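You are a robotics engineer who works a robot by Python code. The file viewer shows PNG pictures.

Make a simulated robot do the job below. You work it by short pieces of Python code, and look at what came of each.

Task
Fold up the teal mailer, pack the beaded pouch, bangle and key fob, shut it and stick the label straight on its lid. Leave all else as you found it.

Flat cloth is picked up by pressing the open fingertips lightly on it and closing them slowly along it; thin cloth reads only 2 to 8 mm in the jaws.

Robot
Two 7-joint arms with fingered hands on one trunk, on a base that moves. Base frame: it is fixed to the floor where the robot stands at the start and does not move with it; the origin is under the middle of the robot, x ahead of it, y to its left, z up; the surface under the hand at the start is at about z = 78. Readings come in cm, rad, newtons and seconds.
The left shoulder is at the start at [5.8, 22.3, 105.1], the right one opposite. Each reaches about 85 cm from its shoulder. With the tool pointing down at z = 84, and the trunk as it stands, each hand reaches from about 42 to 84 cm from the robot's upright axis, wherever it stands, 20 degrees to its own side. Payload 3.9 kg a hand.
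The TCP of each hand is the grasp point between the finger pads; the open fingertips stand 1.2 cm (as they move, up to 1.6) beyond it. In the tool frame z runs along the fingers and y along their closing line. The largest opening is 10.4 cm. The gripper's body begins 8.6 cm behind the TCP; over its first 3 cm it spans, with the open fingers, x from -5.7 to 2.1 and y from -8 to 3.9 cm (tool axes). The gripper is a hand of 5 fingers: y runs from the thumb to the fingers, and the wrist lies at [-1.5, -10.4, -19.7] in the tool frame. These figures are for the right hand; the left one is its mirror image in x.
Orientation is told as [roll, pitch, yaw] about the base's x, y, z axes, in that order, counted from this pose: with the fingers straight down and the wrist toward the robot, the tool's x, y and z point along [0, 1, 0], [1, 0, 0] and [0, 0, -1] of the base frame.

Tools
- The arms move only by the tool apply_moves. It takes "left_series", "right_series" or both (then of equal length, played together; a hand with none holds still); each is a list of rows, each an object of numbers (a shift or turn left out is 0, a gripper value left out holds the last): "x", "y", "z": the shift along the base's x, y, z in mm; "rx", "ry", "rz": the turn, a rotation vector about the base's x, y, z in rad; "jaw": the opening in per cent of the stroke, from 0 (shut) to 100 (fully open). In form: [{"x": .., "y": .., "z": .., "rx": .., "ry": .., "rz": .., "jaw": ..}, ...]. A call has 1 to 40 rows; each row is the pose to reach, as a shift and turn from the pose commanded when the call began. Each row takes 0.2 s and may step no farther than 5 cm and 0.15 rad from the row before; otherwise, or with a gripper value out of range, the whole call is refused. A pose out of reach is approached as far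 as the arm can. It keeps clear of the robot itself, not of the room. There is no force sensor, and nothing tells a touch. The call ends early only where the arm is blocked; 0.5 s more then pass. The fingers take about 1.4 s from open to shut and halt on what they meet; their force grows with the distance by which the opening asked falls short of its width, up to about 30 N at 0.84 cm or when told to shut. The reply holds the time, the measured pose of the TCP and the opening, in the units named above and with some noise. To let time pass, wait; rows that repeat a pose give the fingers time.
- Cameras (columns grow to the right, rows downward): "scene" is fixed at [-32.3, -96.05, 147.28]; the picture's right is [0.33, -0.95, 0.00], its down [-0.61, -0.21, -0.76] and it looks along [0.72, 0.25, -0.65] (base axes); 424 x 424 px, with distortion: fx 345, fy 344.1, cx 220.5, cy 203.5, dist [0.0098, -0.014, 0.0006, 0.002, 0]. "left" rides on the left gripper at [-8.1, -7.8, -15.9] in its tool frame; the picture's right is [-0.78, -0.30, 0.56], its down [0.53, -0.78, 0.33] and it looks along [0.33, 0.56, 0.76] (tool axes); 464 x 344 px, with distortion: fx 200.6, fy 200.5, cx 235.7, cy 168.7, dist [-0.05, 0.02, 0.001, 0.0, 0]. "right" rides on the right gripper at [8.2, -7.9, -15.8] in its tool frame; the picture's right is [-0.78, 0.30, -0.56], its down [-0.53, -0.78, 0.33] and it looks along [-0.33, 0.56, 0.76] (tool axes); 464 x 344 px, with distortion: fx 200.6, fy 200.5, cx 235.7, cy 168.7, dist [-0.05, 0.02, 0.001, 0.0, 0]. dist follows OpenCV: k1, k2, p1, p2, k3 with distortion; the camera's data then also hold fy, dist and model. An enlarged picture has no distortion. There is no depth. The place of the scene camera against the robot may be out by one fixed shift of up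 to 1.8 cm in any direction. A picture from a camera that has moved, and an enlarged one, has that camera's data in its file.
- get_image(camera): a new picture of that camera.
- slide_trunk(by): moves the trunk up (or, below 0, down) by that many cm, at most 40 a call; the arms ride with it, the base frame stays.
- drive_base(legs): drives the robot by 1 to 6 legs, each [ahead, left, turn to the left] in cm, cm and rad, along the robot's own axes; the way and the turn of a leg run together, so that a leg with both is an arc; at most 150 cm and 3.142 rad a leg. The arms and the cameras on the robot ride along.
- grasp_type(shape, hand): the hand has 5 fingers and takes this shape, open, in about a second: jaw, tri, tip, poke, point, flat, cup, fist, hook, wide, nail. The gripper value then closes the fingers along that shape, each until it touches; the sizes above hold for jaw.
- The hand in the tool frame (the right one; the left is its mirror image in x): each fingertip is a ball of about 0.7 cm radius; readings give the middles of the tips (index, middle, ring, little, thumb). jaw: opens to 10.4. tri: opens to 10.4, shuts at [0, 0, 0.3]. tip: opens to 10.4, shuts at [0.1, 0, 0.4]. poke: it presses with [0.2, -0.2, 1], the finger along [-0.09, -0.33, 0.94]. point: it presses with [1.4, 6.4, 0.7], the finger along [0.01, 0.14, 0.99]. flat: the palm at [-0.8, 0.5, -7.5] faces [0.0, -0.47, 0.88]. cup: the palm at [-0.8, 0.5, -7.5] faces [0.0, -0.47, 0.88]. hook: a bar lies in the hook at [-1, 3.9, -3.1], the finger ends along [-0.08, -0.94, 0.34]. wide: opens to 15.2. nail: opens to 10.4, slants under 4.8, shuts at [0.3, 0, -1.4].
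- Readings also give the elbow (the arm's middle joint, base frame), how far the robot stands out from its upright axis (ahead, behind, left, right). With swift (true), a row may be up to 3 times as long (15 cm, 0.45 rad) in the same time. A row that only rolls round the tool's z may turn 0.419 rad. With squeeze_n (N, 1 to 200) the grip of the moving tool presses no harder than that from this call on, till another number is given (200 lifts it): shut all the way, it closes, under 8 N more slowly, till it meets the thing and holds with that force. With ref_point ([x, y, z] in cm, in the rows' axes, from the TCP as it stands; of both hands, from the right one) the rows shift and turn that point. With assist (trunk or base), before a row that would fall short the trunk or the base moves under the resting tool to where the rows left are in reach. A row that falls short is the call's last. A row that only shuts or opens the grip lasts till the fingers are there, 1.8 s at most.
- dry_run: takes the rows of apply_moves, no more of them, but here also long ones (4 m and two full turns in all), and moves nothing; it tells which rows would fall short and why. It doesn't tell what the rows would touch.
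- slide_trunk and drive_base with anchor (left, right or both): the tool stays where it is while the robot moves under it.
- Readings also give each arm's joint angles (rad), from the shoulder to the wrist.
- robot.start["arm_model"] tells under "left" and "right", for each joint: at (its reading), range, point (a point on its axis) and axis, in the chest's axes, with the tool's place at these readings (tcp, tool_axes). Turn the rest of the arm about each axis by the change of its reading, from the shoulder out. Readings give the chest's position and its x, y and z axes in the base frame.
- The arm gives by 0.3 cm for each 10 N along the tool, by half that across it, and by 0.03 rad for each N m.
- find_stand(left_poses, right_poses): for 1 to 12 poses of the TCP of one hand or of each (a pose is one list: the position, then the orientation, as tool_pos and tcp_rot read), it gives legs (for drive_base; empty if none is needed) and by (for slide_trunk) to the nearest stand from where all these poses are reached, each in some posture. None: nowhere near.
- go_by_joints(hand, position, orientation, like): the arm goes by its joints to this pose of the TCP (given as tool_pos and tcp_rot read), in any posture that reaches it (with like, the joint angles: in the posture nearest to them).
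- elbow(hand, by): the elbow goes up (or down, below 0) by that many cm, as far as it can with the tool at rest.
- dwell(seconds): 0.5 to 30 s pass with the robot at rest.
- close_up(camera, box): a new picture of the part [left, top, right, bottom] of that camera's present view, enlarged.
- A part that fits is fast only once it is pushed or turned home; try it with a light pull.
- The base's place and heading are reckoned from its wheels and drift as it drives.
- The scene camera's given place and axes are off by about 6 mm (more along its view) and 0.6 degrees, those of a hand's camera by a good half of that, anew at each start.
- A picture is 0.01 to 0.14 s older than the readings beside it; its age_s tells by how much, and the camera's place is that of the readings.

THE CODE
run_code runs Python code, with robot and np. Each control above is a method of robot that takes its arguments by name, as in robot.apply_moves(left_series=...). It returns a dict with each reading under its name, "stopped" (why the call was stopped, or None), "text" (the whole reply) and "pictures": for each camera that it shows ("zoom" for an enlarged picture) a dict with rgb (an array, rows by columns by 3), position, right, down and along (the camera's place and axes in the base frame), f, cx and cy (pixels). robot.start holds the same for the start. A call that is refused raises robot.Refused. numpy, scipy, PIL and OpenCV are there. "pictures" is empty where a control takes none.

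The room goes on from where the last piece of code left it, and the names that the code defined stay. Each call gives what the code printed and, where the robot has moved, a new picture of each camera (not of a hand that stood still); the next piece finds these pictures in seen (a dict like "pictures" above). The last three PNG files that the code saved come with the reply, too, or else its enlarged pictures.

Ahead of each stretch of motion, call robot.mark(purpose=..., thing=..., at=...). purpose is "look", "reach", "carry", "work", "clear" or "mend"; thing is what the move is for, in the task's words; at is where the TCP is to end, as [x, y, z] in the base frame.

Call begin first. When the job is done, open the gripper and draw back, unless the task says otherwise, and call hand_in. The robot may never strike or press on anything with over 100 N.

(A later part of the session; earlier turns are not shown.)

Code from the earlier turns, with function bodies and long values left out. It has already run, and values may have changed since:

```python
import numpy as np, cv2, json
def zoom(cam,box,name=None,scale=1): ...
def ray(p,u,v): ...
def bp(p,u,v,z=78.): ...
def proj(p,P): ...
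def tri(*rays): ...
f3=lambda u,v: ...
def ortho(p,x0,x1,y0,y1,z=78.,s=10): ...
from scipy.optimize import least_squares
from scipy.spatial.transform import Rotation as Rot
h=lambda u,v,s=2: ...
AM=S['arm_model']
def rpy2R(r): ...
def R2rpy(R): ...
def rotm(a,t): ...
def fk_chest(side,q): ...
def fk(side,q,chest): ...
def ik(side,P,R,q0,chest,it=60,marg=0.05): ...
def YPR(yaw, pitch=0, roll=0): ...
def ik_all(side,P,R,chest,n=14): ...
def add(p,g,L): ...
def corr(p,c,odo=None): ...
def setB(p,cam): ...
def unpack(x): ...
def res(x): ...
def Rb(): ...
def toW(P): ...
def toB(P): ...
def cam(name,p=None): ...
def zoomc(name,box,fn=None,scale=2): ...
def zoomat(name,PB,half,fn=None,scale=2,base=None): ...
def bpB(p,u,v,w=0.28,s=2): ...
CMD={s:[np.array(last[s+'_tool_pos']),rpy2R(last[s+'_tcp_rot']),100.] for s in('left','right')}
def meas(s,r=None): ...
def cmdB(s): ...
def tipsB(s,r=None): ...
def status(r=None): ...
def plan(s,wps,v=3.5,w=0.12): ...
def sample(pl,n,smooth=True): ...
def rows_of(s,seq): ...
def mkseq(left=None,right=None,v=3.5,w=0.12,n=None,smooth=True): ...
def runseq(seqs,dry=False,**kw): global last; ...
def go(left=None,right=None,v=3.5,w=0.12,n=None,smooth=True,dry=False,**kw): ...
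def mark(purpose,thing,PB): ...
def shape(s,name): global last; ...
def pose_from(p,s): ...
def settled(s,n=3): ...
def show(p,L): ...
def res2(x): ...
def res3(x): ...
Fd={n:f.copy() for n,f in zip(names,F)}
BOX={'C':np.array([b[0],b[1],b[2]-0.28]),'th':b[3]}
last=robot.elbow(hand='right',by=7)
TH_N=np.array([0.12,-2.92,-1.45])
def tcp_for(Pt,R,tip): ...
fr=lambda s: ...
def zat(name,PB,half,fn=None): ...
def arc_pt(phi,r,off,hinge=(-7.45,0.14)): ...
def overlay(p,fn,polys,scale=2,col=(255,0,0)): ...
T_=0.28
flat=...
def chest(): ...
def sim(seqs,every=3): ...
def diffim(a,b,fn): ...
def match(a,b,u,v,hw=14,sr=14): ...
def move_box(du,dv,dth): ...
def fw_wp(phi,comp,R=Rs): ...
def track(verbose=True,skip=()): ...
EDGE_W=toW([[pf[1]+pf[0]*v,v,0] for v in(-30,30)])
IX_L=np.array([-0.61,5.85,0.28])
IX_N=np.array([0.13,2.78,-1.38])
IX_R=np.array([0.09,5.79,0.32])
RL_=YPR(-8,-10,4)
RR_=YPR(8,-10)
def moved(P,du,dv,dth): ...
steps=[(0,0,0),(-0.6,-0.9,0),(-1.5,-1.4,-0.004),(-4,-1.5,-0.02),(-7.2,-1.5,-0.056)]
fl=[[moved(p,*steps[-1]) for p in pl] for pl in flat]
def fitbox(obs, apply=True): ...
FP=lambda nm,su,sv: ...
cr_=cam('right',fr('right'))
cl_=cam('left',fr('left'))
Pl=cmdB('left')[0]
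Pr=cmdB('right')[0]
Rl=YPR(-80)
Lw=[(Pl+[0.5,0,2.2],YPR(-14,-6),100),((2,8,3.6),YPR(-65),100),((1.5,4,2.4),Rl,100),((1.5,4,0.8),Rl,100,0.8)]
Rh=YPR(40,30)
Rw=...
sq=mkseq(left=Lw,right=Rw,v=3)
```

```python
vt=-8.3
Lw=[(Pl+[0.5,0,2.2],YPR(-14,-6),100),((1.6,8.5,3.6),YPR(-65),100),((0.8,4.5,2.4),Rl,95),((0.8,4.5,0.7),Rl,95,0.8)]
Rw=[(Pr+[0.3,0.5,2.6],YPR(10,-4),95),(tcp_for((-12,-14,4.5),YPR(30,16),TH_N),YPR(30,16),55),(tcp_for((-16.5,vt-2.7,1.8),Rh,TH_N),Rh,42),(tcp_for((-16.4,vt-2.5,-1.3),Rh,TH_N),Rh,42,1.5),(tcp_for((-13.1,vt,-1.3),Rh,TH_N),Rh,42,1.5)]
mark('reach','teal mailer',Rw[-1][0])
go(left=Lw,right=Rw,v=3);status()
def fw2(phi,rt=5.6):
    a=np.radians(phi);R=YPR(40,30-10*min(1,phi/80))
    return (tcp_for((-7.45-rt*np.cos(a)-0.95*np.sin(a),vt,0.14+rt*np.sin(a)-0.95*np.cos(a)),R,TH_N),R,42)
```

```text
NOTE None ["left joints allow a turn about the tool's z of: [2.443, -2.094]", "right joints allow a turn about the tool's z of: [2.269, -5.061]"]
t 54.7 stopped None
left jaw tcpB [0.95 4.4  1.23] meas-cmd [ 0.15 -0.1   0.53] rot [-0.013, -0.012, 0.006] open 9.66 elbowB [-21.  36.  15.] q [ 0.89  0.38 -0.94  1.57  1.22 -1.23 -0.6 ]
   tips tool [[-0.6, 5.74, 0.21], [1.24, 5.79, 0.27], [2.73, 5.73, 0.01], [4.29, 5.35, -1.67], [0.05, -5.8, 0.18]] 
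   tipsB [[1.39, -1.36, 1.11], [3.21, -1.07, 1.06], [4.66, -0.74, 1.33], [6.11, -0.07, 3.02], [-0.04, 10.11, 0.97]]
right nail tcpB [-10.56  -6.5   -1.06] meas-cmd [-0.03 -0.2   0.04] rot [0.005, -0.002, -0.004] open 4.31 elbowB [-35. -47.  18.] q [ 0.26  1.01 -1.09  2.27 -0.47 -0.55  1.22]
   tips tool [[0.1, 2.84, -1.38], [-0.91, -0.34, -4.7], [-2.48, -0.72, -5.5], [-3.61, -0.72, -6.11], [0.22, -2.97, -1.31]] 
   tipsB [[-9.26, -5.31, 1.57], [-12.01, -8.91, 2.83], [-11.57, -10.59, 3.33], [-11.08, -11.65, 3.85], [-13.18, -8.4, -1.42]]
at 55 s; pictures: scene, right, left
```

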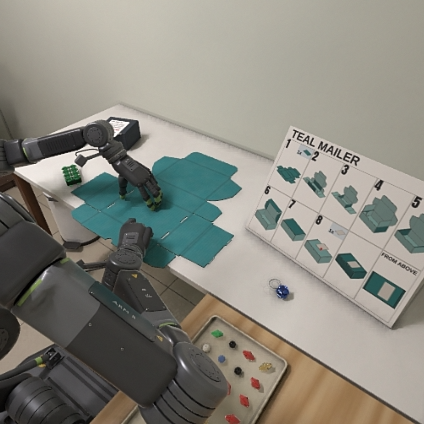

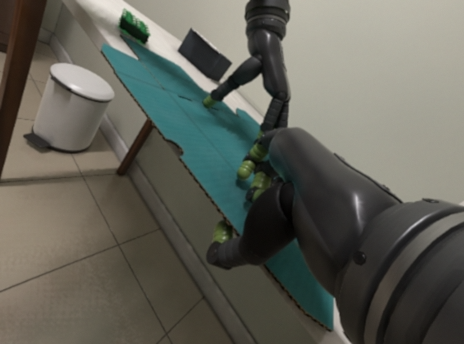

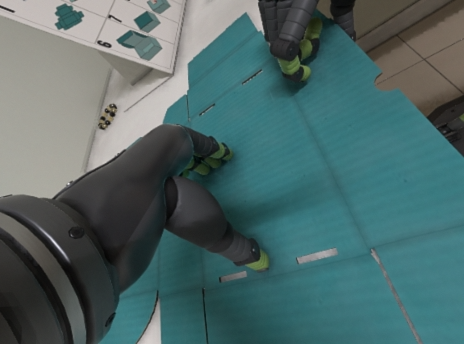

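```python
Rw=[fw2(p) for p in (2,15,30,45,60,75,90,103,115)]
mark('work','teal mailer',Rw[-1][0])
go(right=Rw,v=1.3);status()
def fwall(phi,su=-1,L=6.97,hv=11.22):
    a=np.radians(phi);e=(su*(7.45+L*np.cos(a)),0.28+L*np.sin(a))
    return [(su*7.45,hv,0.28),(e[0],hv,e[1]),(e[0],-hv,e[1]),(su*7.45,-hv,0.28)]
slots=[[(su*5.41,sv*10.86,T_),(su*2.38,sv*10.86,T_)] for su in(1,-1) for sv in(1,-1)]
overlay(cam('left',fr('left')),'c1.png',slots+[fwall(115)]);overlay(zat('scene',(-5,0,3),60),'c2.png',slots+[fwall(115)])
```

```text
NOTE None ["right joints allow a turn about the tool's z of: [1.396, -0.524]"]
t 57.2 stopped None
left jaw tcpB [1.02 4.31 1.13] meas-cmd [ 0.22 -0.19  0.43] rot [-0.014, -0.012, 0.007] open 9.48 elbowB [-21.  36.  15.] q [ 0.89  0.38 -0.94  1.57  1.22 -1.23 -0.6 ]
   tips tool [[-0.61, 5.63, 0.35], [1.25, 5.92, 0.27], [2.73, 5.73, 0.01], [4.29, 5.4, -1.81], [-0.1, -5.61, 0.21]] 
   tipsB [[1.44, -1.34, 0.87], [3.32, -1.29, 0.97], [4.74, -0.83, 1.24], [6.19, -0.2, 3.07], [-0.09, 9.8, 0.83]]
right nail tcpB [-3.58 -6.22  5.2 ] meas-cmd [-0.19  0.09 -0.05] rot [-0.0, 0.005, -0.0] open 4.38 elbowB [-26. -46.  22.] q [ 0.8   1.   -1.22  2.26  0.32 -0.77  0.86]
   tips tool [[0.1, 2.84, -1.38], [-0.91, -0.34, -4.7], [-2.48, -0.72, -5.5], [-3.61, -0.72, -6.11], [0.08, -2.92, -1.46]] 
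   tipsB [[-1.95, -4.73, 7.46], [-4.45, -8.15, 9.51], [-3.92, -9.76, 10.13], [-3.35, -10.76, 10.7], [-6.11, -8.24, 5.59]]
at 57 s; pictures: scene, right, c1.png, c2.png
```

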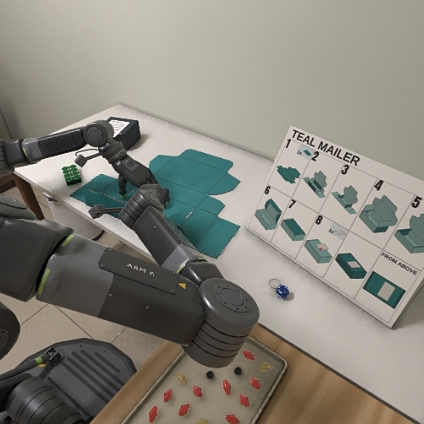

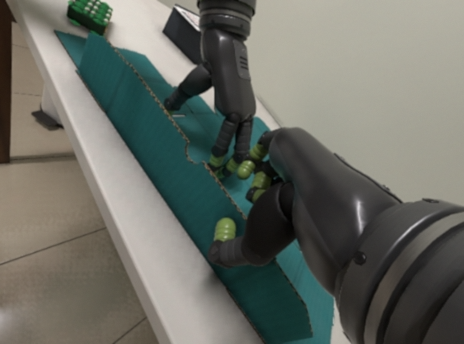

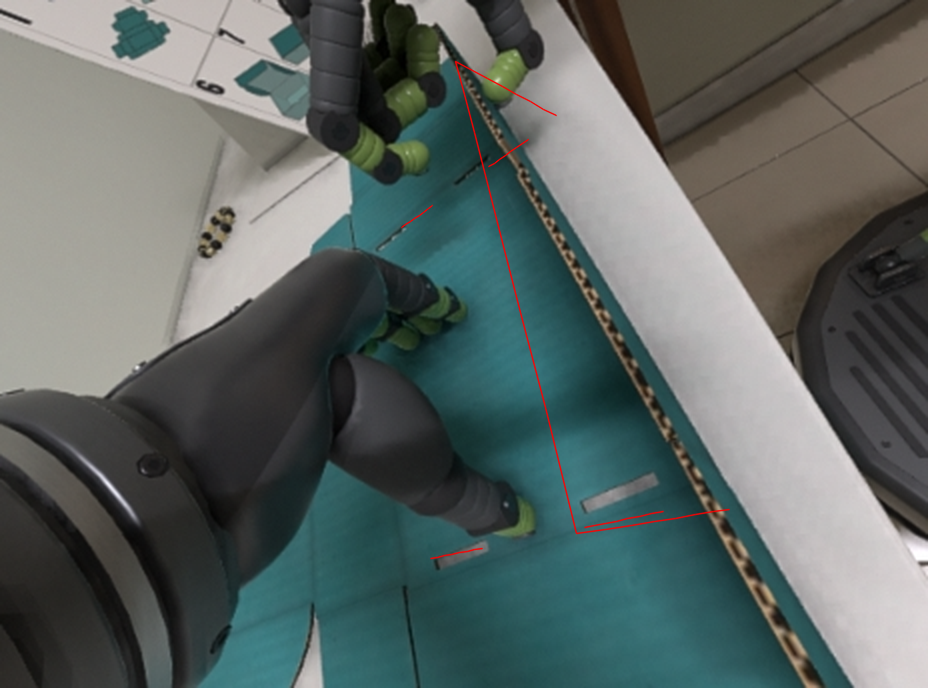

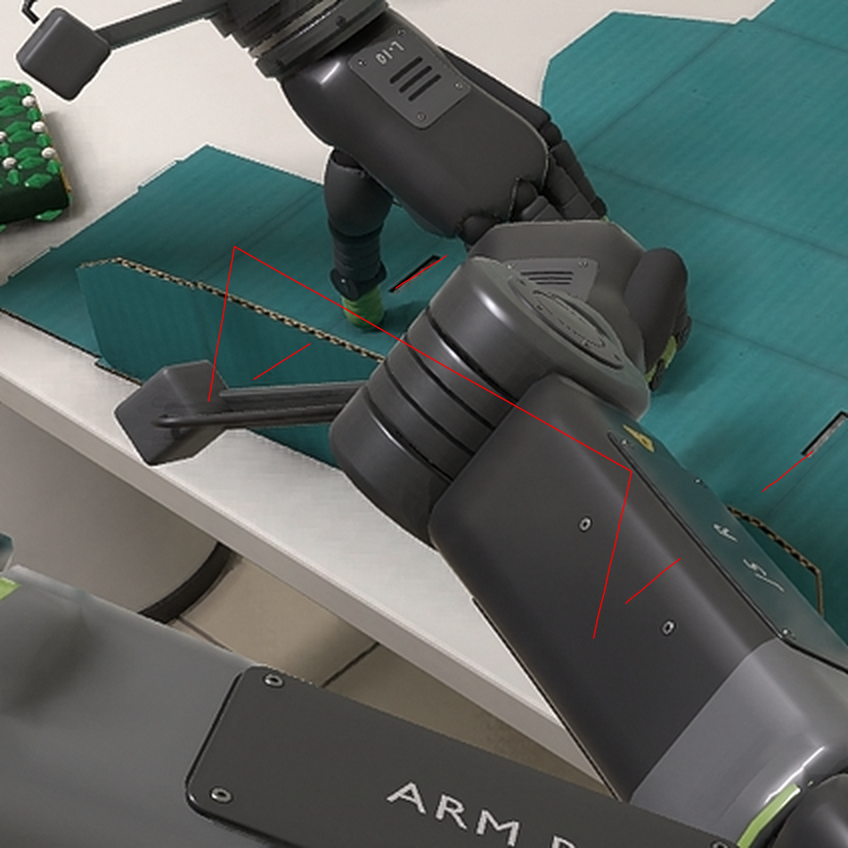

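```python
cl_=cam('left',fr('left'));cr_=cam('right',fr('right'))
fitbox([(cl_,FP('slotA',-1,1),656,479),(cl_,FP('slotB',-1,1),583,507),(cl_,FP('slotB',1,1),488,548),(cl_,FP('slotA',1,1),435,563),(cl_,FP('slit',1,1),405,587),(cl_,FP('slotB',-1,-1),456,183),(cl_,FP('slotA',1,-1),377,249),(cl_,FP('lidH',1,1),313,604)])
def fanwall(angs,su=-1):
    out=[]
    for a in angs:
        w_=fwall(a,su);out.append([w_[1],w_[2]])
    return out
overlay(cl_,'c1.png',slots+fanwall((90,100,110)));overlay(cr_,'c2.png',slots+fanwall((90,100,110)))
print(tipsB('right')[4],tipsB('left'),toB(EDGE_W))
```

```text
box move [ 1.16 -0.27] 7.47 res [ 0.06 -0.03  0.05  0.03 -0.02 -0.11  0.02  0.09 -0.05 -0.   -0.01  0.03  0.01  0.02 -0.07 -0.05]
[-8.25 -6.96  5.59] [[ 0.14 -1.1   0.87]
 [ 2.01 -1.29  0.97]
 [ 3.48 -1.02  1.24]
 [ 5.   -0.58  3.07]
 [ 0.07 10.15  0.83]] [[-15.65 -27.75   0.  ]
 [ -8.63  31.93   0.  ]]
at 57 s; pictures: c1.png, c2.png
```

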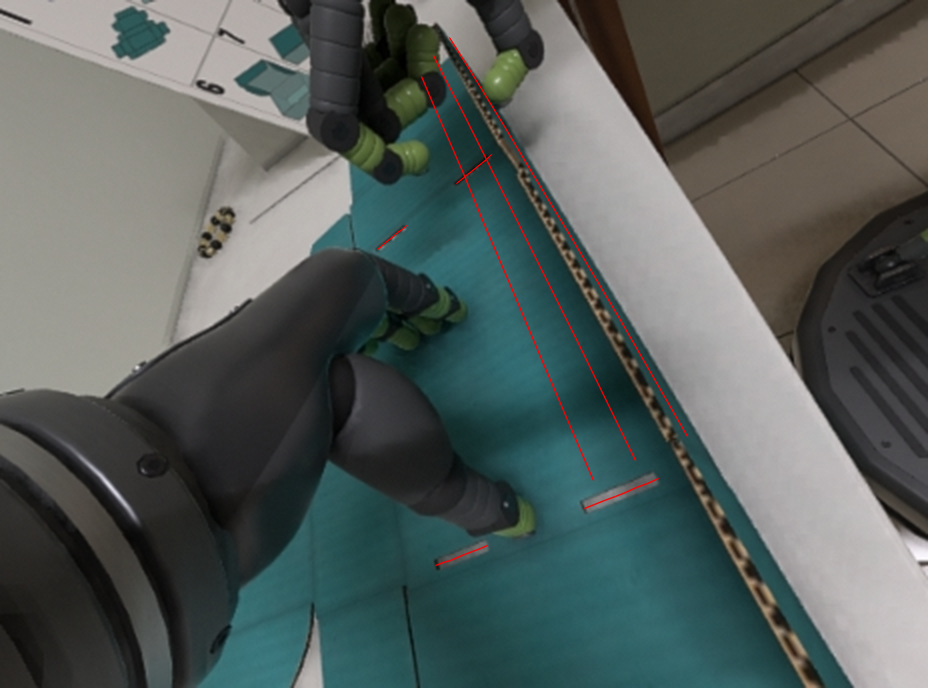

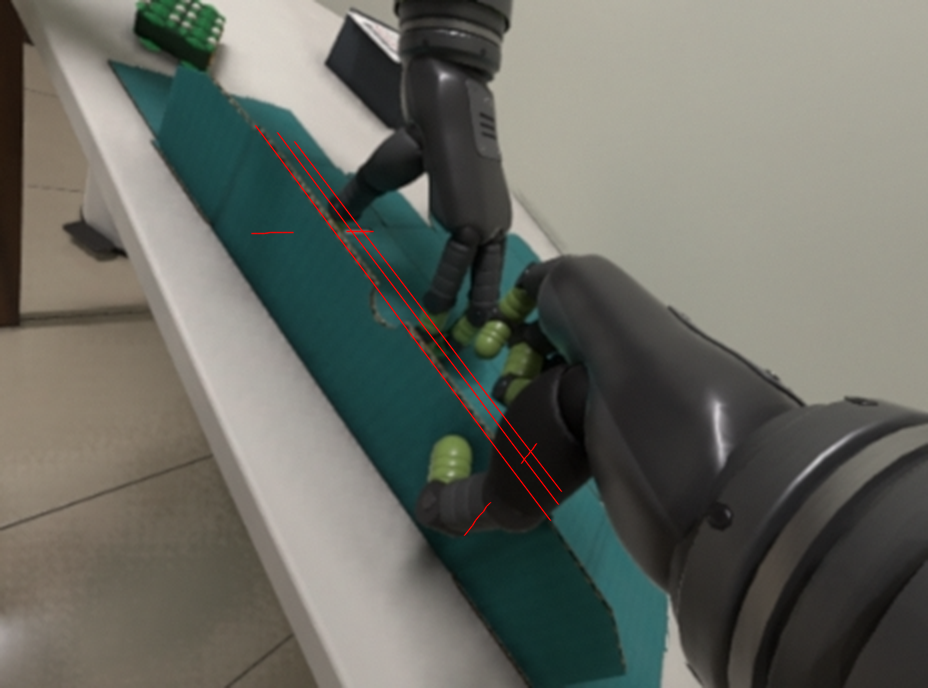

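```python
Rr=cmdB('right')[1]
Rw=[(tcp_for((-10.6,-6.8,5.0),Rr,TH_N),Rr,42),(tcp_for((-13.2,-6.5,4.6),Rr,TH_N),Rr,42)]
mark('clear','teal mailer',Rw[-1][0])
go(right=Rw,v=1.3);status()
cl_=cam('left',fr('left'));cr_=cam('right',fr('right'))
overlay(cl_,'c1.png',slots+fanwall((50,60,70,80,90)));overlay(cr_,'c2.png',slots+fanwall((50,60,70,80,90)))
```

```text
NOTE None ["right joints allow a turn about the tool's z of: [1.745, -0.698]"]
t 58.9 stopped None
left jaw tcpB [0.47 4.54 1.13] meas-cmd [ 0.21 -0.24  0.43] rot [-0.016, -0.008, 0.006] open 9.47 elbowB [-17.  39.  15.] q [ 0.89  0.38 -0.94  1.57  1.22 -1.23 -0.6 ]
   tips tool [[-0.61, 5.63, 0.35], [1.25, 5.92, 0.27], [2.73, 5.73, 0.01], [4.29, 5.4, -1.81], [-0.1, -5.61, 0.21]] 
   tipsB [[0.15, -1.12, 0.87], [2.02, -1.31, 0.97], [3.49, -1.04, 1.24], [5.01, -0.61, 3.06], [0.09, 10.14, 0.83]]
right nail tcpB [-10.33  -4.9    4.18] meas-cmd [ 0.08 -0.05 -0.05] rot [-0.002, -0.001, -0.004] open 4.38 elbowB [-36. -43.  21.] q [ 0.68  1.04 -1.23  2.4   0.14 -0.81  0.95]
   tips tool [[0.1, 2.84, -1.38], [-0.91, -0.34, -4.7], [-2.48, -0.72, -5.5], [-3.61, -0.72, -6.11], [0.03, -3.02, -1.49]] 
   tipsB [[-8.53, -3.64, 6.45], [-11.48, -6.7, 8.49], [-11.17, -8.36, 9.11], [-10.74, -9.43, 9.69], [-13.17, -6.67, 4.55]]
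at 59 s; pictures: scene, right, c1.png, c2.png
```

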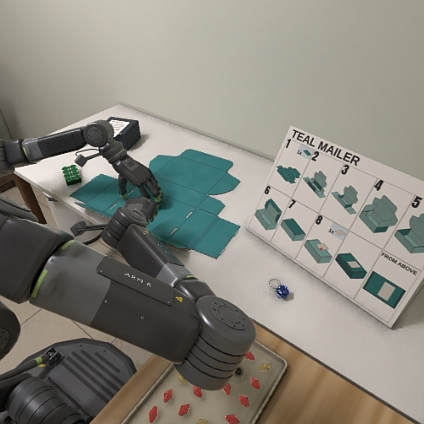

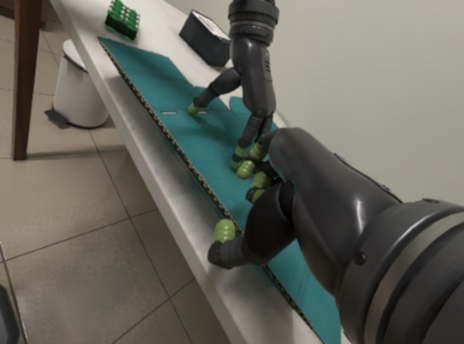

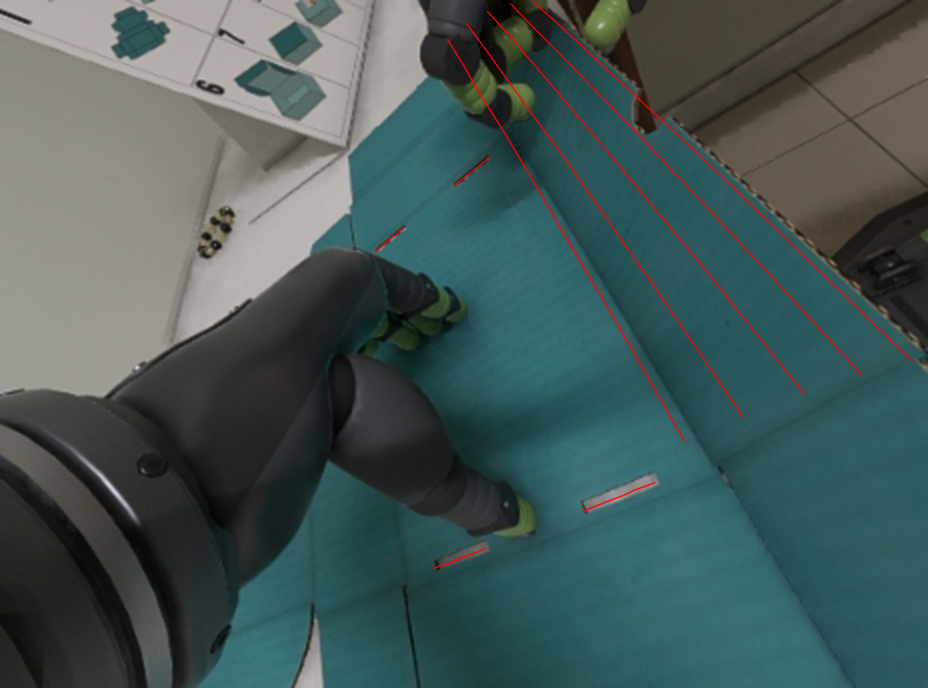

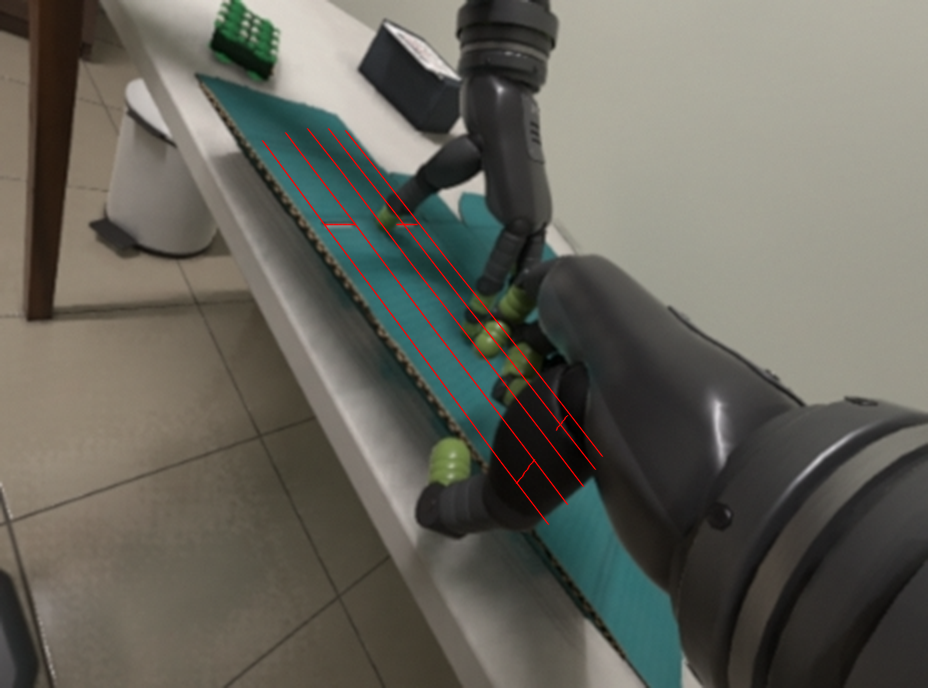

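```python
Pl=cmdB('left')[0]
Rl=YPR(-88,-3)
Lw=[(Pl+[0.3,0,1.2],Rl,95),((3.0,3.6,2.0),Rl,95),((3.1,3.5,0.7),Rl,95,0.8)]
Rp=YPR(12,36)
Rw=[(cmdB('right')[0]+[-1.5,0.5,3],None,42),((-17,0,9),Rp,42)]
mark('mend','teal mailer',Rw[-1][0])
go(left=Lw,right=Rw,v=2.5)
shape('right','jaw');status()
cl_=cam('left',fr('left'));cr_=cam('right',fr('right'))
overlay(cl_,'c1.png',slots+fanwall((20,30,40,50)));overlay(cr_,'c2.png',slots+fanwall((20,30,40,50)))
```

```text
NOTE None ['right hand out of reach, approached as far as the arm can: row 3 (row 3: joint 4 at its end (1 is at the shoulder); short by 1.0 cm and 0.07 rad)', "left joints allow a turn about the tool's z of: [1.396, -2.094]", "right joints allow a turn about the tool's z of: [0.0, -5.236]"]
t 61.4 stopped None
left jaw tcpB [2.86 3.77 1.93] meas-cmd [-0.24  0.27  1.23] rot [-0.004, 0.005, 0.005] open 9.6 elbowB [-15.  36.  17.] q [ 0.98  0.3  -0.96  1.43  1.22 -1.3  -0.62]
   tips tool [[-0.61, 5.63, 0.35], [1.13, 5.6, 0.35], [2.73, 5.73, 0.01], [4.29, 5.4, -1.81], [-0.01, -5.68, 0.24]] 
   tipsB [[2.47, -1.85, 1.31], [4.21, -1.75, 1.3], [5.81, -1.84, 1.63], [7.37, -1.53, 3.46], [2.63, 9.45, 1.97]]
right jaw tcpB [-11.97  -4.47   7.27] meas-cmd [ 5.03 -4.47 -1.73] rot [-0.097, 0.246, 0.34] open 9.83 elbowB [-36. -43.  21.] q [ 0.68  1.06 -1.2   2.51  0.14 -0.92  0.98]
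   tips tool [[0.59, 5.6, 0.37], [-1.0, 5.37, 0.48], [-2.81, 5.07, 0.19], [-4.27, 4.94, -1.49], [0.05, -5.87, 0.24]] 
   tipsB [[-7.71, -1.16, 8.93], [-7.02, -2.61, 8.74], [-6.4, -4.35, 8.9], [-6.25, -5.97, 10.43], [-16.59, -7.25, 4.95]]
at 61 s; pictures: scene, right, left, c1.png, c2.png
```

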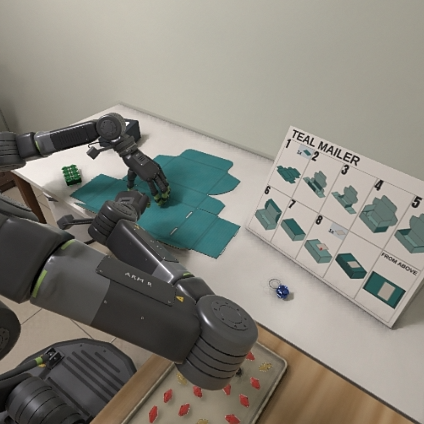

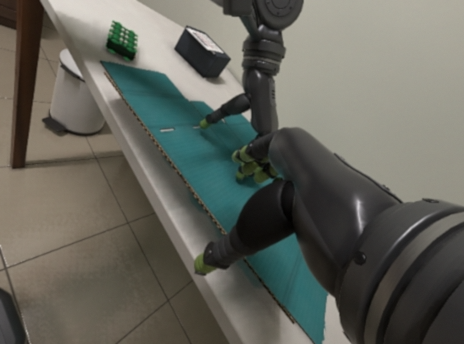

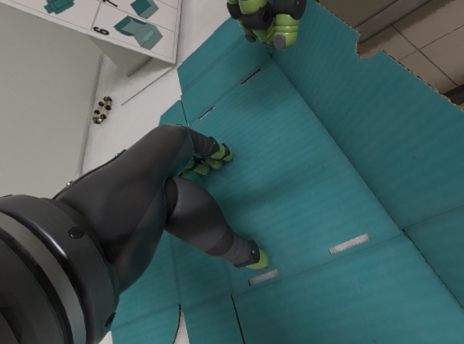

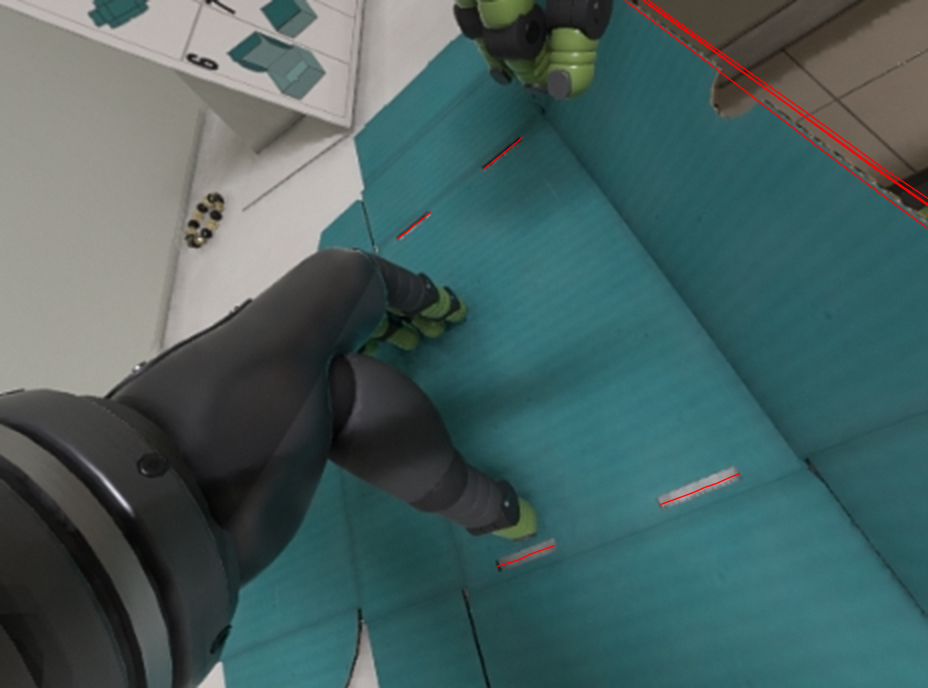

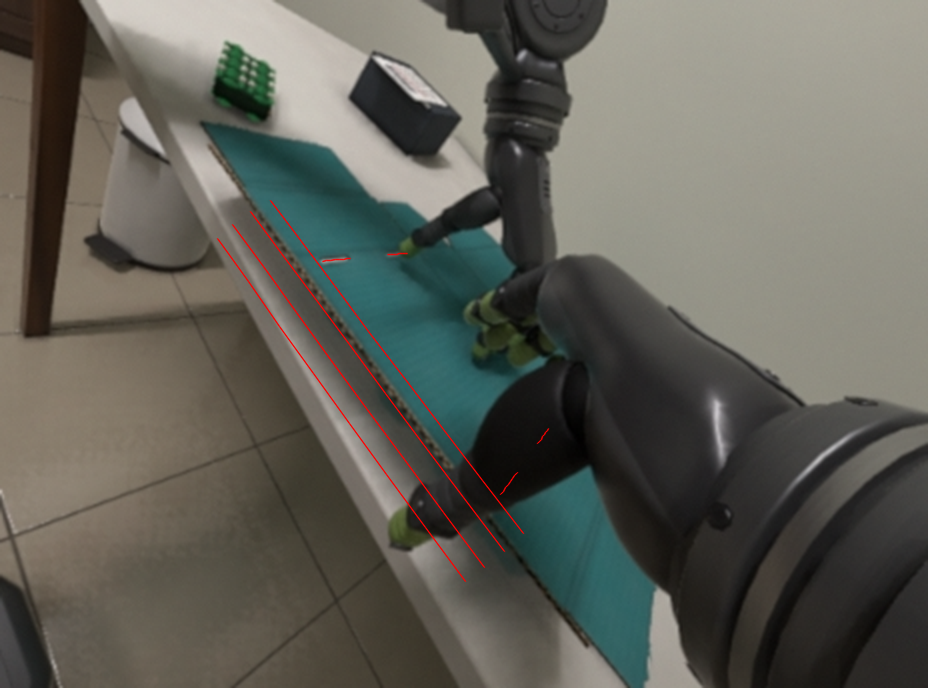

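```python
import re
def resync(s):
    P,R,_=settled(s,1);Pm,Rm=meas(s);CMD[s][0]=(P+Pm)/2;CMD[s][1]=Rot.from_matrix([R,Rm]).mean().as_matrix()
resync('left');resync('right');print(cmdB('left')[0],cmdB('right')[0])
def runseq(seqs,dry=False,force=False,**kw):
    global last
    n=len(next(iter(seqs.values())))
    idx=list(range(n)) if n<=40 else [int(round(i)) for i in np.linspace(0,n-1,40)]
    r=robot.dry_run(**{s+'_series':rows_of(s,[q[i] for i in idx]) for s,q in seqs.items()})
    ok='every row is in reach' in r['text']
    if dry or not ok: print('DRY',n,r['text'].split('\nleft fingertips')[0].split('\nright fingertips')[0])
    if dry: return ok
    if not ok and not force: raise RuntimeError('out of reach, nothing moved')
    for a in range(0,n,40):
        r=robot.apply_moves(**{s+'_series':rows_of(s,q[a:a+40]) for s,q in seqs.items()},**kw);last=r
        for s,q in seqs.items():
            P,R,j=q[a:a+40][-1];CMD[s]=[toW(P),Rb()@R,j]
        extra=[l for l in r['text'].split('\n') if not any(l.startswith(k) for k in('time_s','left_','right_','trunk travel','robot x','stands out','chest ','left joints allow','right joints allow'))]
        if extra or r['stopped']:
            print('NOTE',r['stopped'],extra)
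            if r['stopped'] or any('out of reach' in e for e in extra):
                for s in seqs: resync(s)
                raise RuntimeError('call ended early')
    return r
def shoulders():
    cp,cR=chest();return {s:toB(cp+cR@np.array(AM[s]['point'][1])) for s in('left','right')}
print(shoulders(),toB([*last['robot x, y, heading'][:2],78]),np.degrees(last['robot x, y, heading'][2]-BOX['th']))
FT=np.array([-0.3,0.7,0.4])  # shut jaw: between index and middle tips
vt=3.0
def fw3(phi,rt=5.7):
    a=np.radians(phi);R=YPR(4,40-22*np.clip((phi-100)/60,0,1))
    return (tcp_for((-7.45-rt*np.cos(a)-0.95*np.sin(a),vt,0.28+rt*np.sin(a)-0.95*np.cos(a)),R,FT),R,0)
Rp=YPR(4,42)
Rw1=[((-13.5,-1.5,7.3),YPR(18,32),70),((-16,2,6.6),Rp,20),(tcp_for((-15.5,vt,3.6),Rp,FT),Rp,0),(tcp_for((-13.2,vt,3.3),Rp,FT),Rp,0)]
Lw=[((3.1,3.5,0.7),Rl,95,0.8)]
sq=mkseq(left=Lw,right=Rw1,v=2.5);runseq(sq,dry=True);sim({'right':sq['right']});
```

```text
[2.91 3.8  1.95] [-11.97  -4.4    7.29]
{'left': array([-41.56,  30.08,  35.7 ]), 'right': array([-44.83, -14.41,  35.75])} [-46.13   8.14  -0.09] -4.094275563267078
DRY 10 right hand would fall short: row 1, 2, 3, 4, 5, 6, 7, 8 (row 1: joint 4 at its end (1 is at the shoulder); short by 0.5 cm and 0.035 rad; another posture of the arm reaches the last pose; with assist the robot looks for a place from which the rows are in reach)
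right 0 tcp [-12.2  -3.8   7.3] elbow [-36. -42.  20.] wrist [-26. -14.  21.] q [ 0.6  1.  -1.2  2.5  0.  -0.9  1. ] err 0.5
right 3 tcp [-14.1  -0.7   7.3] elbow [-39. -36.  12.] wrist [-32.  -7.  17.] q [ 0.3  0.8 -1.3  2.5 -0.6 -1.2  1.2] err 0.8
right 6 tcp [-16.    2.    6.6] elbow [-43. -30.   7.] wrist [-37.  -1.  14.] q [ 0.2  0.5 -1.4  2.4 -1.1 -1.4  1.2] err 0.0
right 9 tcp [-14.    3.2   3.1] elbow [-42. -29.   6.] wrist [-35.   0.  11.] q [ 0.2  0.5 -1.4  2.3 -1.1 -1.3  1.3] err 0.0
at 61 s; pictures: scene
```

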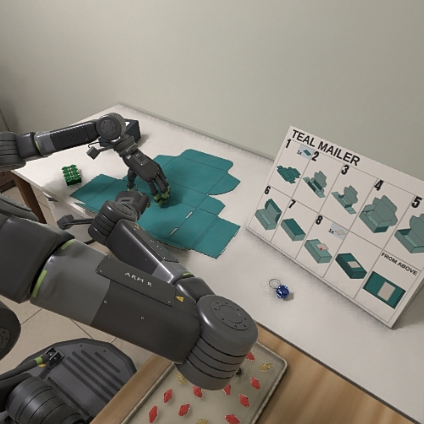

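```python
mark('reach','teal mailer',(-22,-3.7,7.3))
last=robot.drive_base(legs=[[-10,0,0]],anchor='left');print(last['stopped'],[l for l in last['text'].split('\n') if l.startswith(('robot','chest p','trunk'))])
resync('left');resync('right');status();print(shoulders())
cl_=cam('left',fr('left'));overlay(cl_,'c1.png',slots+fanwall((40,50)))
```

```text
None ['trunk travel left (down, up): [-25.5, 13.7]', 'robot x, y, heading: [-19.89, -33.68, -0.249]', 'chest position: [-21.15, -33.48, 113.95]']
t 64.4 stopped None
left jaw tcpB [2.54 3.83 1.95] meas-cmd [-0.05  0.    0.04] rot [-0.001, -0.0, 0.0] open 9.6 elbowB [-22.  30.  22.] q [ 1.17  0.08 -0.91  0.8   1.31 -1.28 -0.99]
   tips tool [[-0.61, 5.63, 0.35], [1.13, 5.6, 0.35], [2.73, 5.73, 0.01], [4.29, 5.4, -1.81], [-0.01, -5.68, 0.24]] 
   tipsB [[2.14, -1.8, 1.34], [3.87, -1.7, 1.34], [5.48, -1.79, 1.67], [7.03, -1.49, 3.5], [2.31, 9.51, 1.98]]
right jaw tcpB [-22.29  -3.77   7.32] meas-cmd [-0.07 -0.1   0.  ] rot [-0.0, -0.001, -0.001] open 9.64 elbowB [-46. -42.  22.] q [ 0.68  1.06 -1.2   2.51  0.14 -0.92  0.98]
   tips tool [[0.53, 5.43, 0.36], [-1.17, 5.91, 0.36], [-2.78, 5.89, 0.01], [-4.28, 5.67, -1.93], [0.02, -5.96, 0.14]] 
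   tipsB [[-18.13, -0.62, 8.94], [-16.86, -1.83, 9.11], [-16.15, -3.28, 9.43], [-16.14, -5.03, 11.16], [-27.01, -6.63, 5.06]]
{'left': array([-51.81,  30.77,  35.62]), 'right': array([-55.14, -13.71,  35.67])}
at 66 s; pictures: scene, right, left, c1.png
```

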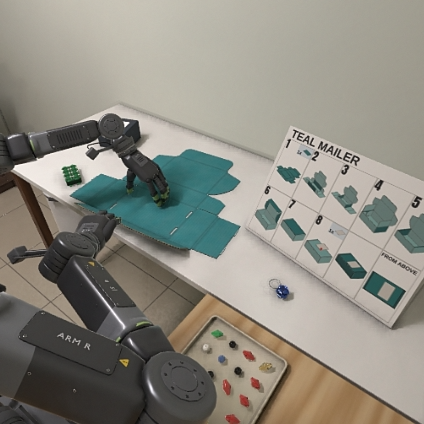

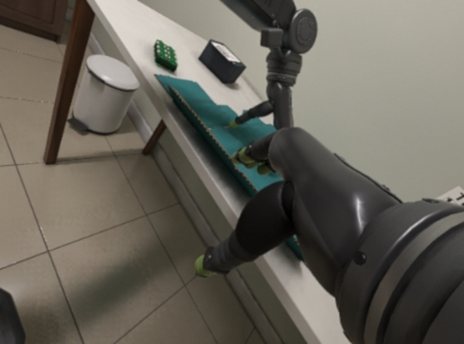

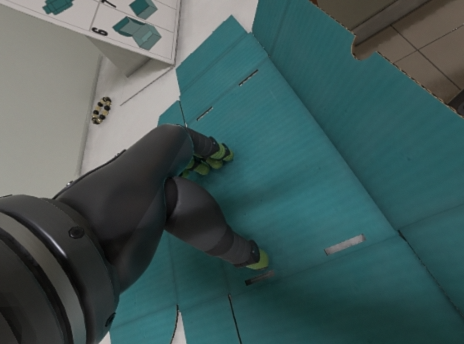

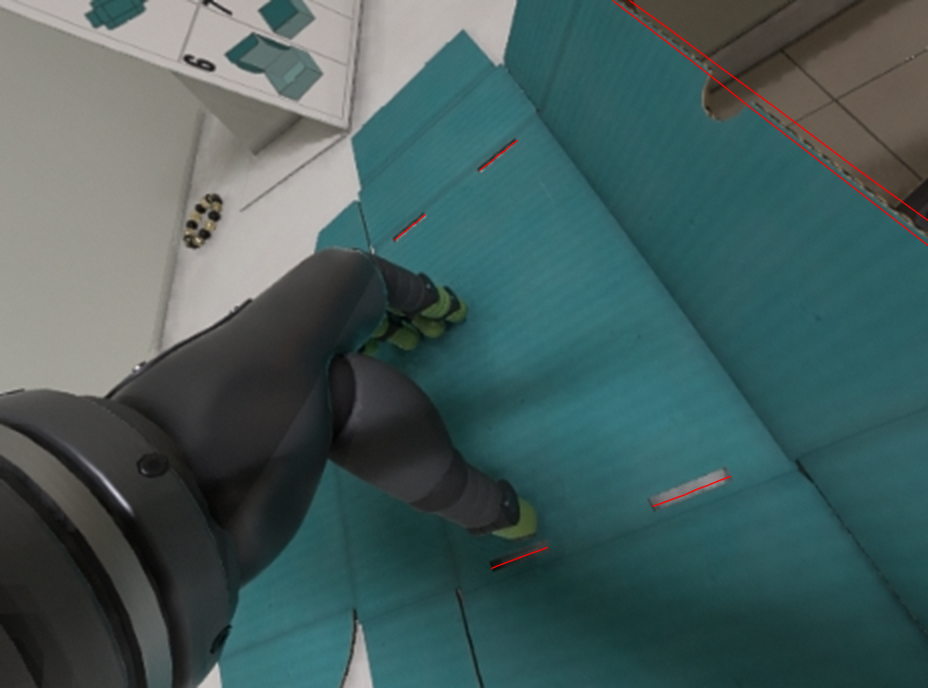

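```python
def fw3(phi,rt=5.6):
    a=np.radians(phi);R=YPR(6,40-14*np.clip((phi-100)/60,0,1))
    return (tcp_for((-7.45-rt*np.cos(a)-0.95*np.sin(a),vt,0.28+rt*np.sin(a)-0.95*np.cos(a)),R,FT),R,0,1.5)
Rp=YPR(6,40)
Rw1=[((-19,0,5.8),YPR(16,32),45),(tcp_for((-15,vt,3.7),Rp,FT),Rp,0)]
Lw=[((3.1,3.5,1.5),Rl,95,0.8),((3.1,3.5,0.75),Rl,95,0.8)]
mark('reach','teal mailer',Rw1[-1][0])
sq=mkseq(left=Lw,right=Rw1,v=2.5);sim({'right':sq['right']});runseq(sq)
Rw=[(tcp_for((-12.8,vt,4.0),Rp,FT),Rp,0,1.5)]+[fw3(p) for p in (60,75,90,105,120,135,150,161)]
mark('work','teal mailer',Rw[-1][0])
go(right=Rw);status()
cl_=cam('left',fr('left'));overlay(cl_,'c1.png',slots+fanwall((140,150,160)))
```

```text
right 0 tcp [-21.9  -3.3   7.2] elbow [-46. -42.  21.] wrist [-36. -13.  22.] q [ 0.7  1.  -1.2  2.5  0.1 -0.9  1. ] err 0.0
right 3 tcp [-19.7  -0.8   6.2] elbow [-46. -37.  14.] wrist [-37.  -8.  18.] q [ 0.5  0.8 -1.2  2.4 -0.3 -1.1  1.1] err 0.0
right 6 tcp [-17.2   1.9   4.6] elbow [-46. -32.  10.] wrist [-37.  -3.  14.] q [ 0.4  0.6 -1.2  2.3 -0.6 -1.2  1.2] err 0.0
right 8 tcp [-15.8   3.2   3.6] elbow [-46. -29.   8.] wrist [-36.  -0.  12.] q [ 0.4  0.5 -1.2  2.2 -0.8 -1.2  1.3] err 0.0
t 73.2 stopped None
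left jaw tcpB [2.99 3.05 1.55] meas-cmd [-0.11 -0.45  0.8 ] rot [-0.022, -0.011, 0.002] open 9.53 elbowB [-22.  29.  22.] q [ 1.18  0.05 -0.9   0.72  1.31 -1.24 -1.04]
   tips tool [[-0.61, 5.11, 0.49], [0.98, 5.39, 0.37], [2.73, 5.73, 0.01], [4.29, 5.4, -1.81], [-0.01, -5.68, 0.24]] 
   tipsB [[2.57, -2.06, 0.91], [4.17, -2.28, 1.03], [5.93, -2.57, 1.4], [7.46, -2.24, 3.24], [2.77, 8.73, 1.48]]
right jaw tcpB [-3.63  3.04  3.96] meas-cmd [-0.33 -0.17  0.91] rot [0.001, -0.009, 0.006] open 0.0 elbowB [-37. -26.  12.] q [ 0.72  0.39 -1.09  1.86 -0.17 -1.17  1.07]
   tips tool [[0.69, 0.13, 0.44], [-0.92, 0.12, 0.25], [-2.74, 0.33, 0.0], [-4.29, 0.5, -1.22], [-0.05, -0.08, -0.01]] 
   tipsB [[-3.4, 3.76, 3.63], [-3.31, 2.15, 3.79], [-3.03, 0.35, 4.11], [-3.25, -1.23, 5.28], [-3.7, 2.98, 3.94]]
at 73 s; pictures: scene, right, left, c1.png
```

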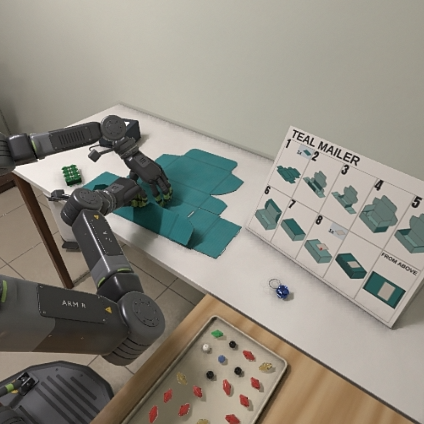

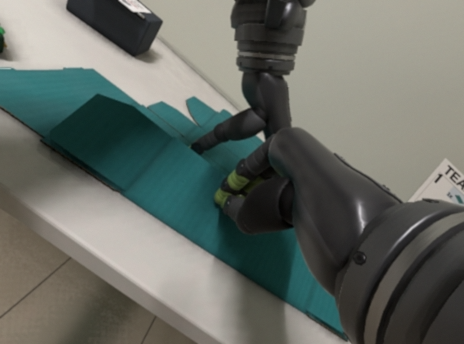

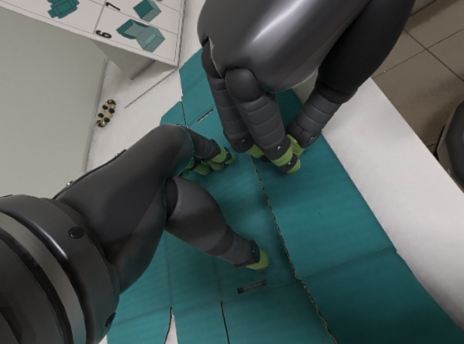

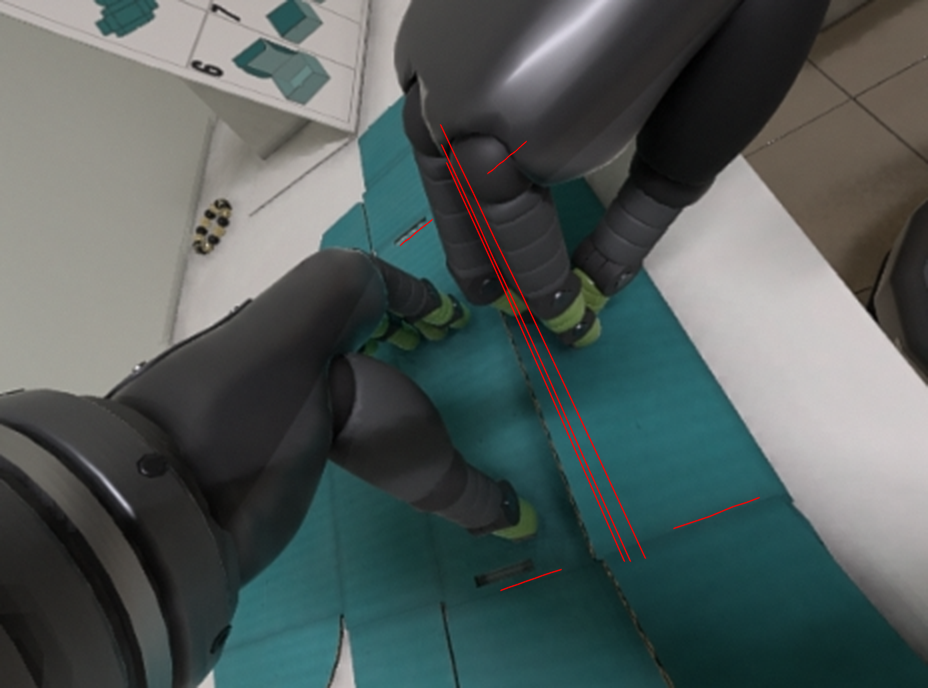

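```python
cr_=cam('right',fr('right'))
fitbox([(cl_,FP('slotB',1,1),535,566),(cl_,FP('slotA',1,1),476,581),(cl_,FP('slit',1,1),442,603),(cl_,FP('slotA',1,-1),396,241),(cl_,FP('slotB',1,-1),425,219),(cl_,FP('lidH',1,1),343,615),(cl_,FP('slit',1,-1),371,250)])
overlay(cr_,'c1.png',slots+[fwall(a) for a in (130,145,160)]);overlay(zat('scene',(-5,-5,3),55),'c2.png',slots+[fwall(a) for a in (130,145,160)])
print(tipsB('right'))
for s in('left','right'):
    P,R,sd=settled(s,1);print(s,toB(P)-cmdB(s)[0])
```

```text
box move [ 0.71 -0.43] -1.84 res [-0.04 -0.1   0.03  0.02  0.03 -0.01 -0.08  0.1   0.09 -0.13 -0.11 -0.02  0.18  0.38]
[[-4.24  4.06  3.63]
 [-4.1   2.45  3.79]
 [-3.77  0.66  4.11]
 [-3.94 -0.93  5.28]
 [-4.52  3.27  3.94]]
left [-0.04 -0.56  0.79]
right [-0.29 -0.07  0.99]
at 73 s; pictures: c1.png, c2.png
```

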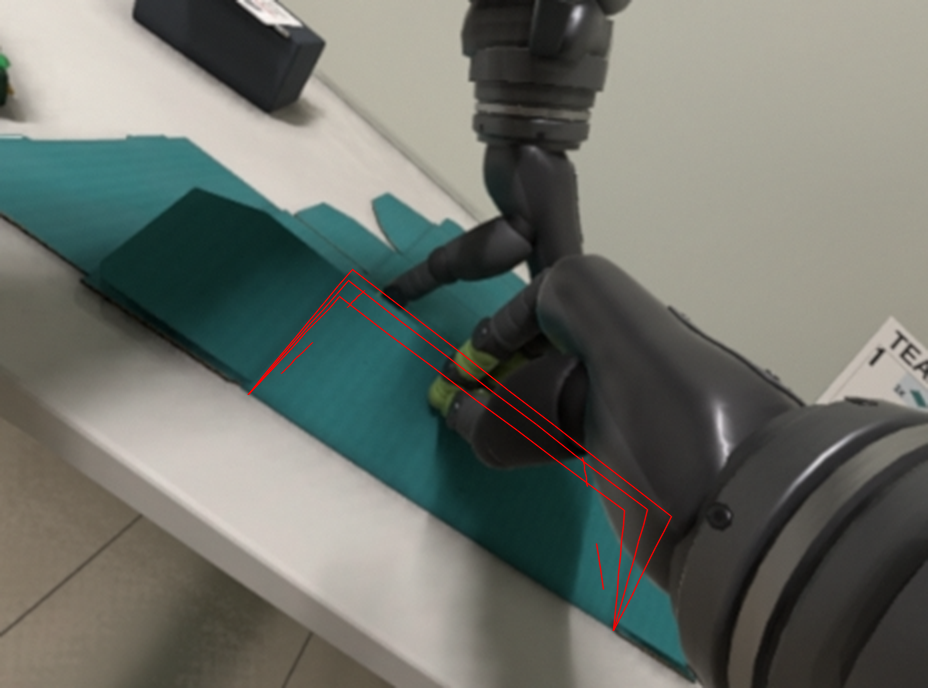

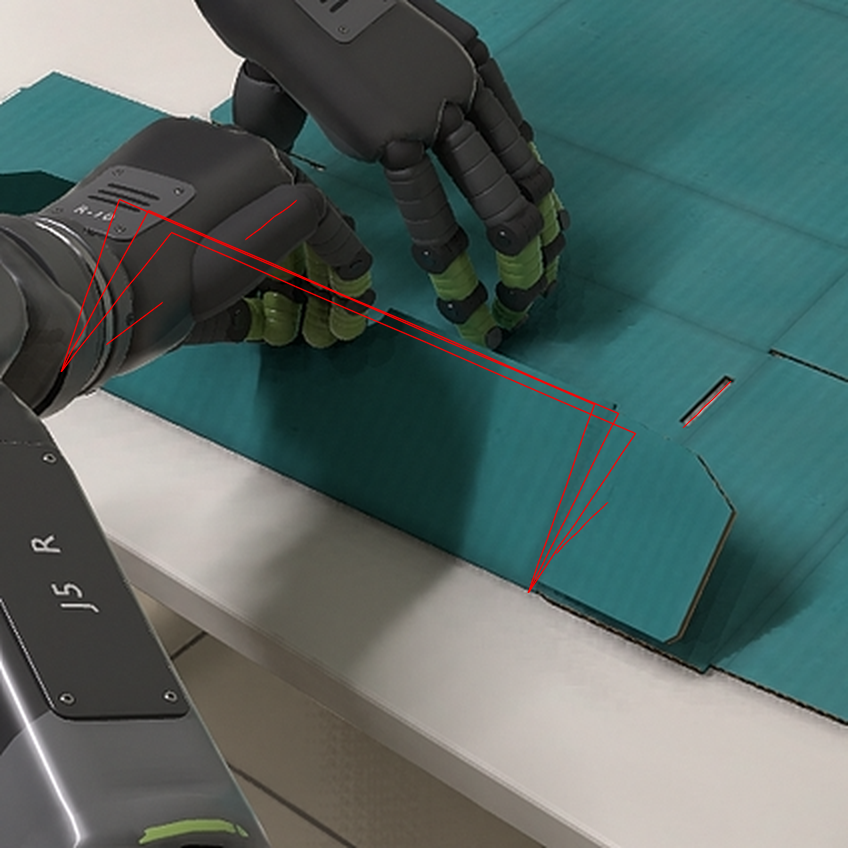

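```python
Pl=cmdB('left')[0]
Rw=[fw3(p,5.0) for p in (135,115,95,75)]+[(tcp_for((-14,vt,4.2),Rp,FT),Rp,0,2)]
Rw=[w_[:3]+(2.0,) for w_ in Rw]
mark('clear','teal mailer',Rw[-1][0])
go(left=[(Pl+[0,0,0.35],None,95)],right=Rw);status()
cl_=cam('left',fr('left'));cr_=cam('right',fr('right'))
overlay(cl_,'c1.png',slots+fanwall((60,70,80,90)));overlay(zat('scene',(-5,-5,3),55),'c2.png',slots+[fwall(a) for a in (60,70,80,90)])
```

```text
t 75.1 stopped None
left jaw tcpB [2.29 3.74 1.63] meas-cmd [ 0.03 -0.27  0.53] rot [-0.018, -0.003, -0.005] open 9.59 elbowB [-24.  28.  22.] q [ 1.18  0.05 -0.9   0.73  1.31 -1.26 -1.03]
   tips tool [[-0.61, 5.11, 0.49], [1.09, 5.57, 0.4], [2.73, 5.73, 0.01], [4.29, 5.4, -1.81], [-0.01, -5.68, 0.24]] 
   tipsB [[2.0, -1.38, 0.97], [3.73, -1.74, 1.05], [5.37, -1.81, 1.44], [6.91, -1.44, 3.27], [1.93, 9.41, 1.59]]
right jaw tcpB [-14.76   3.11   3.95] meas-cmd [ 0.06 -0.1  -0.1 ] rot [0.001, -0.001, -0.002] open 0.0 elbowB [-45. -29.   8.] q [ 0.43  0.48 -1.21  2.14 -0.74 -1.25  1.26]
   tips tool [[0.74, 0.31, 0.43], [-0.92, 0.12, 0.25], [-2.74, 0.33, 0.0], [-4.29, 0.5, -1.22], [-0.05, -0.08, -0.01]] 
   tipsB [[-14.33, 3.9, 3.83], [-14.42, 2.22, 3.84], [-14.23, 0.41, 4.16], [-14.72, -1.2, 5.21], [-14.82, 3.05, 3.91]]
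at 75 s; pictures: scene, right, c1.png, c2.png
```

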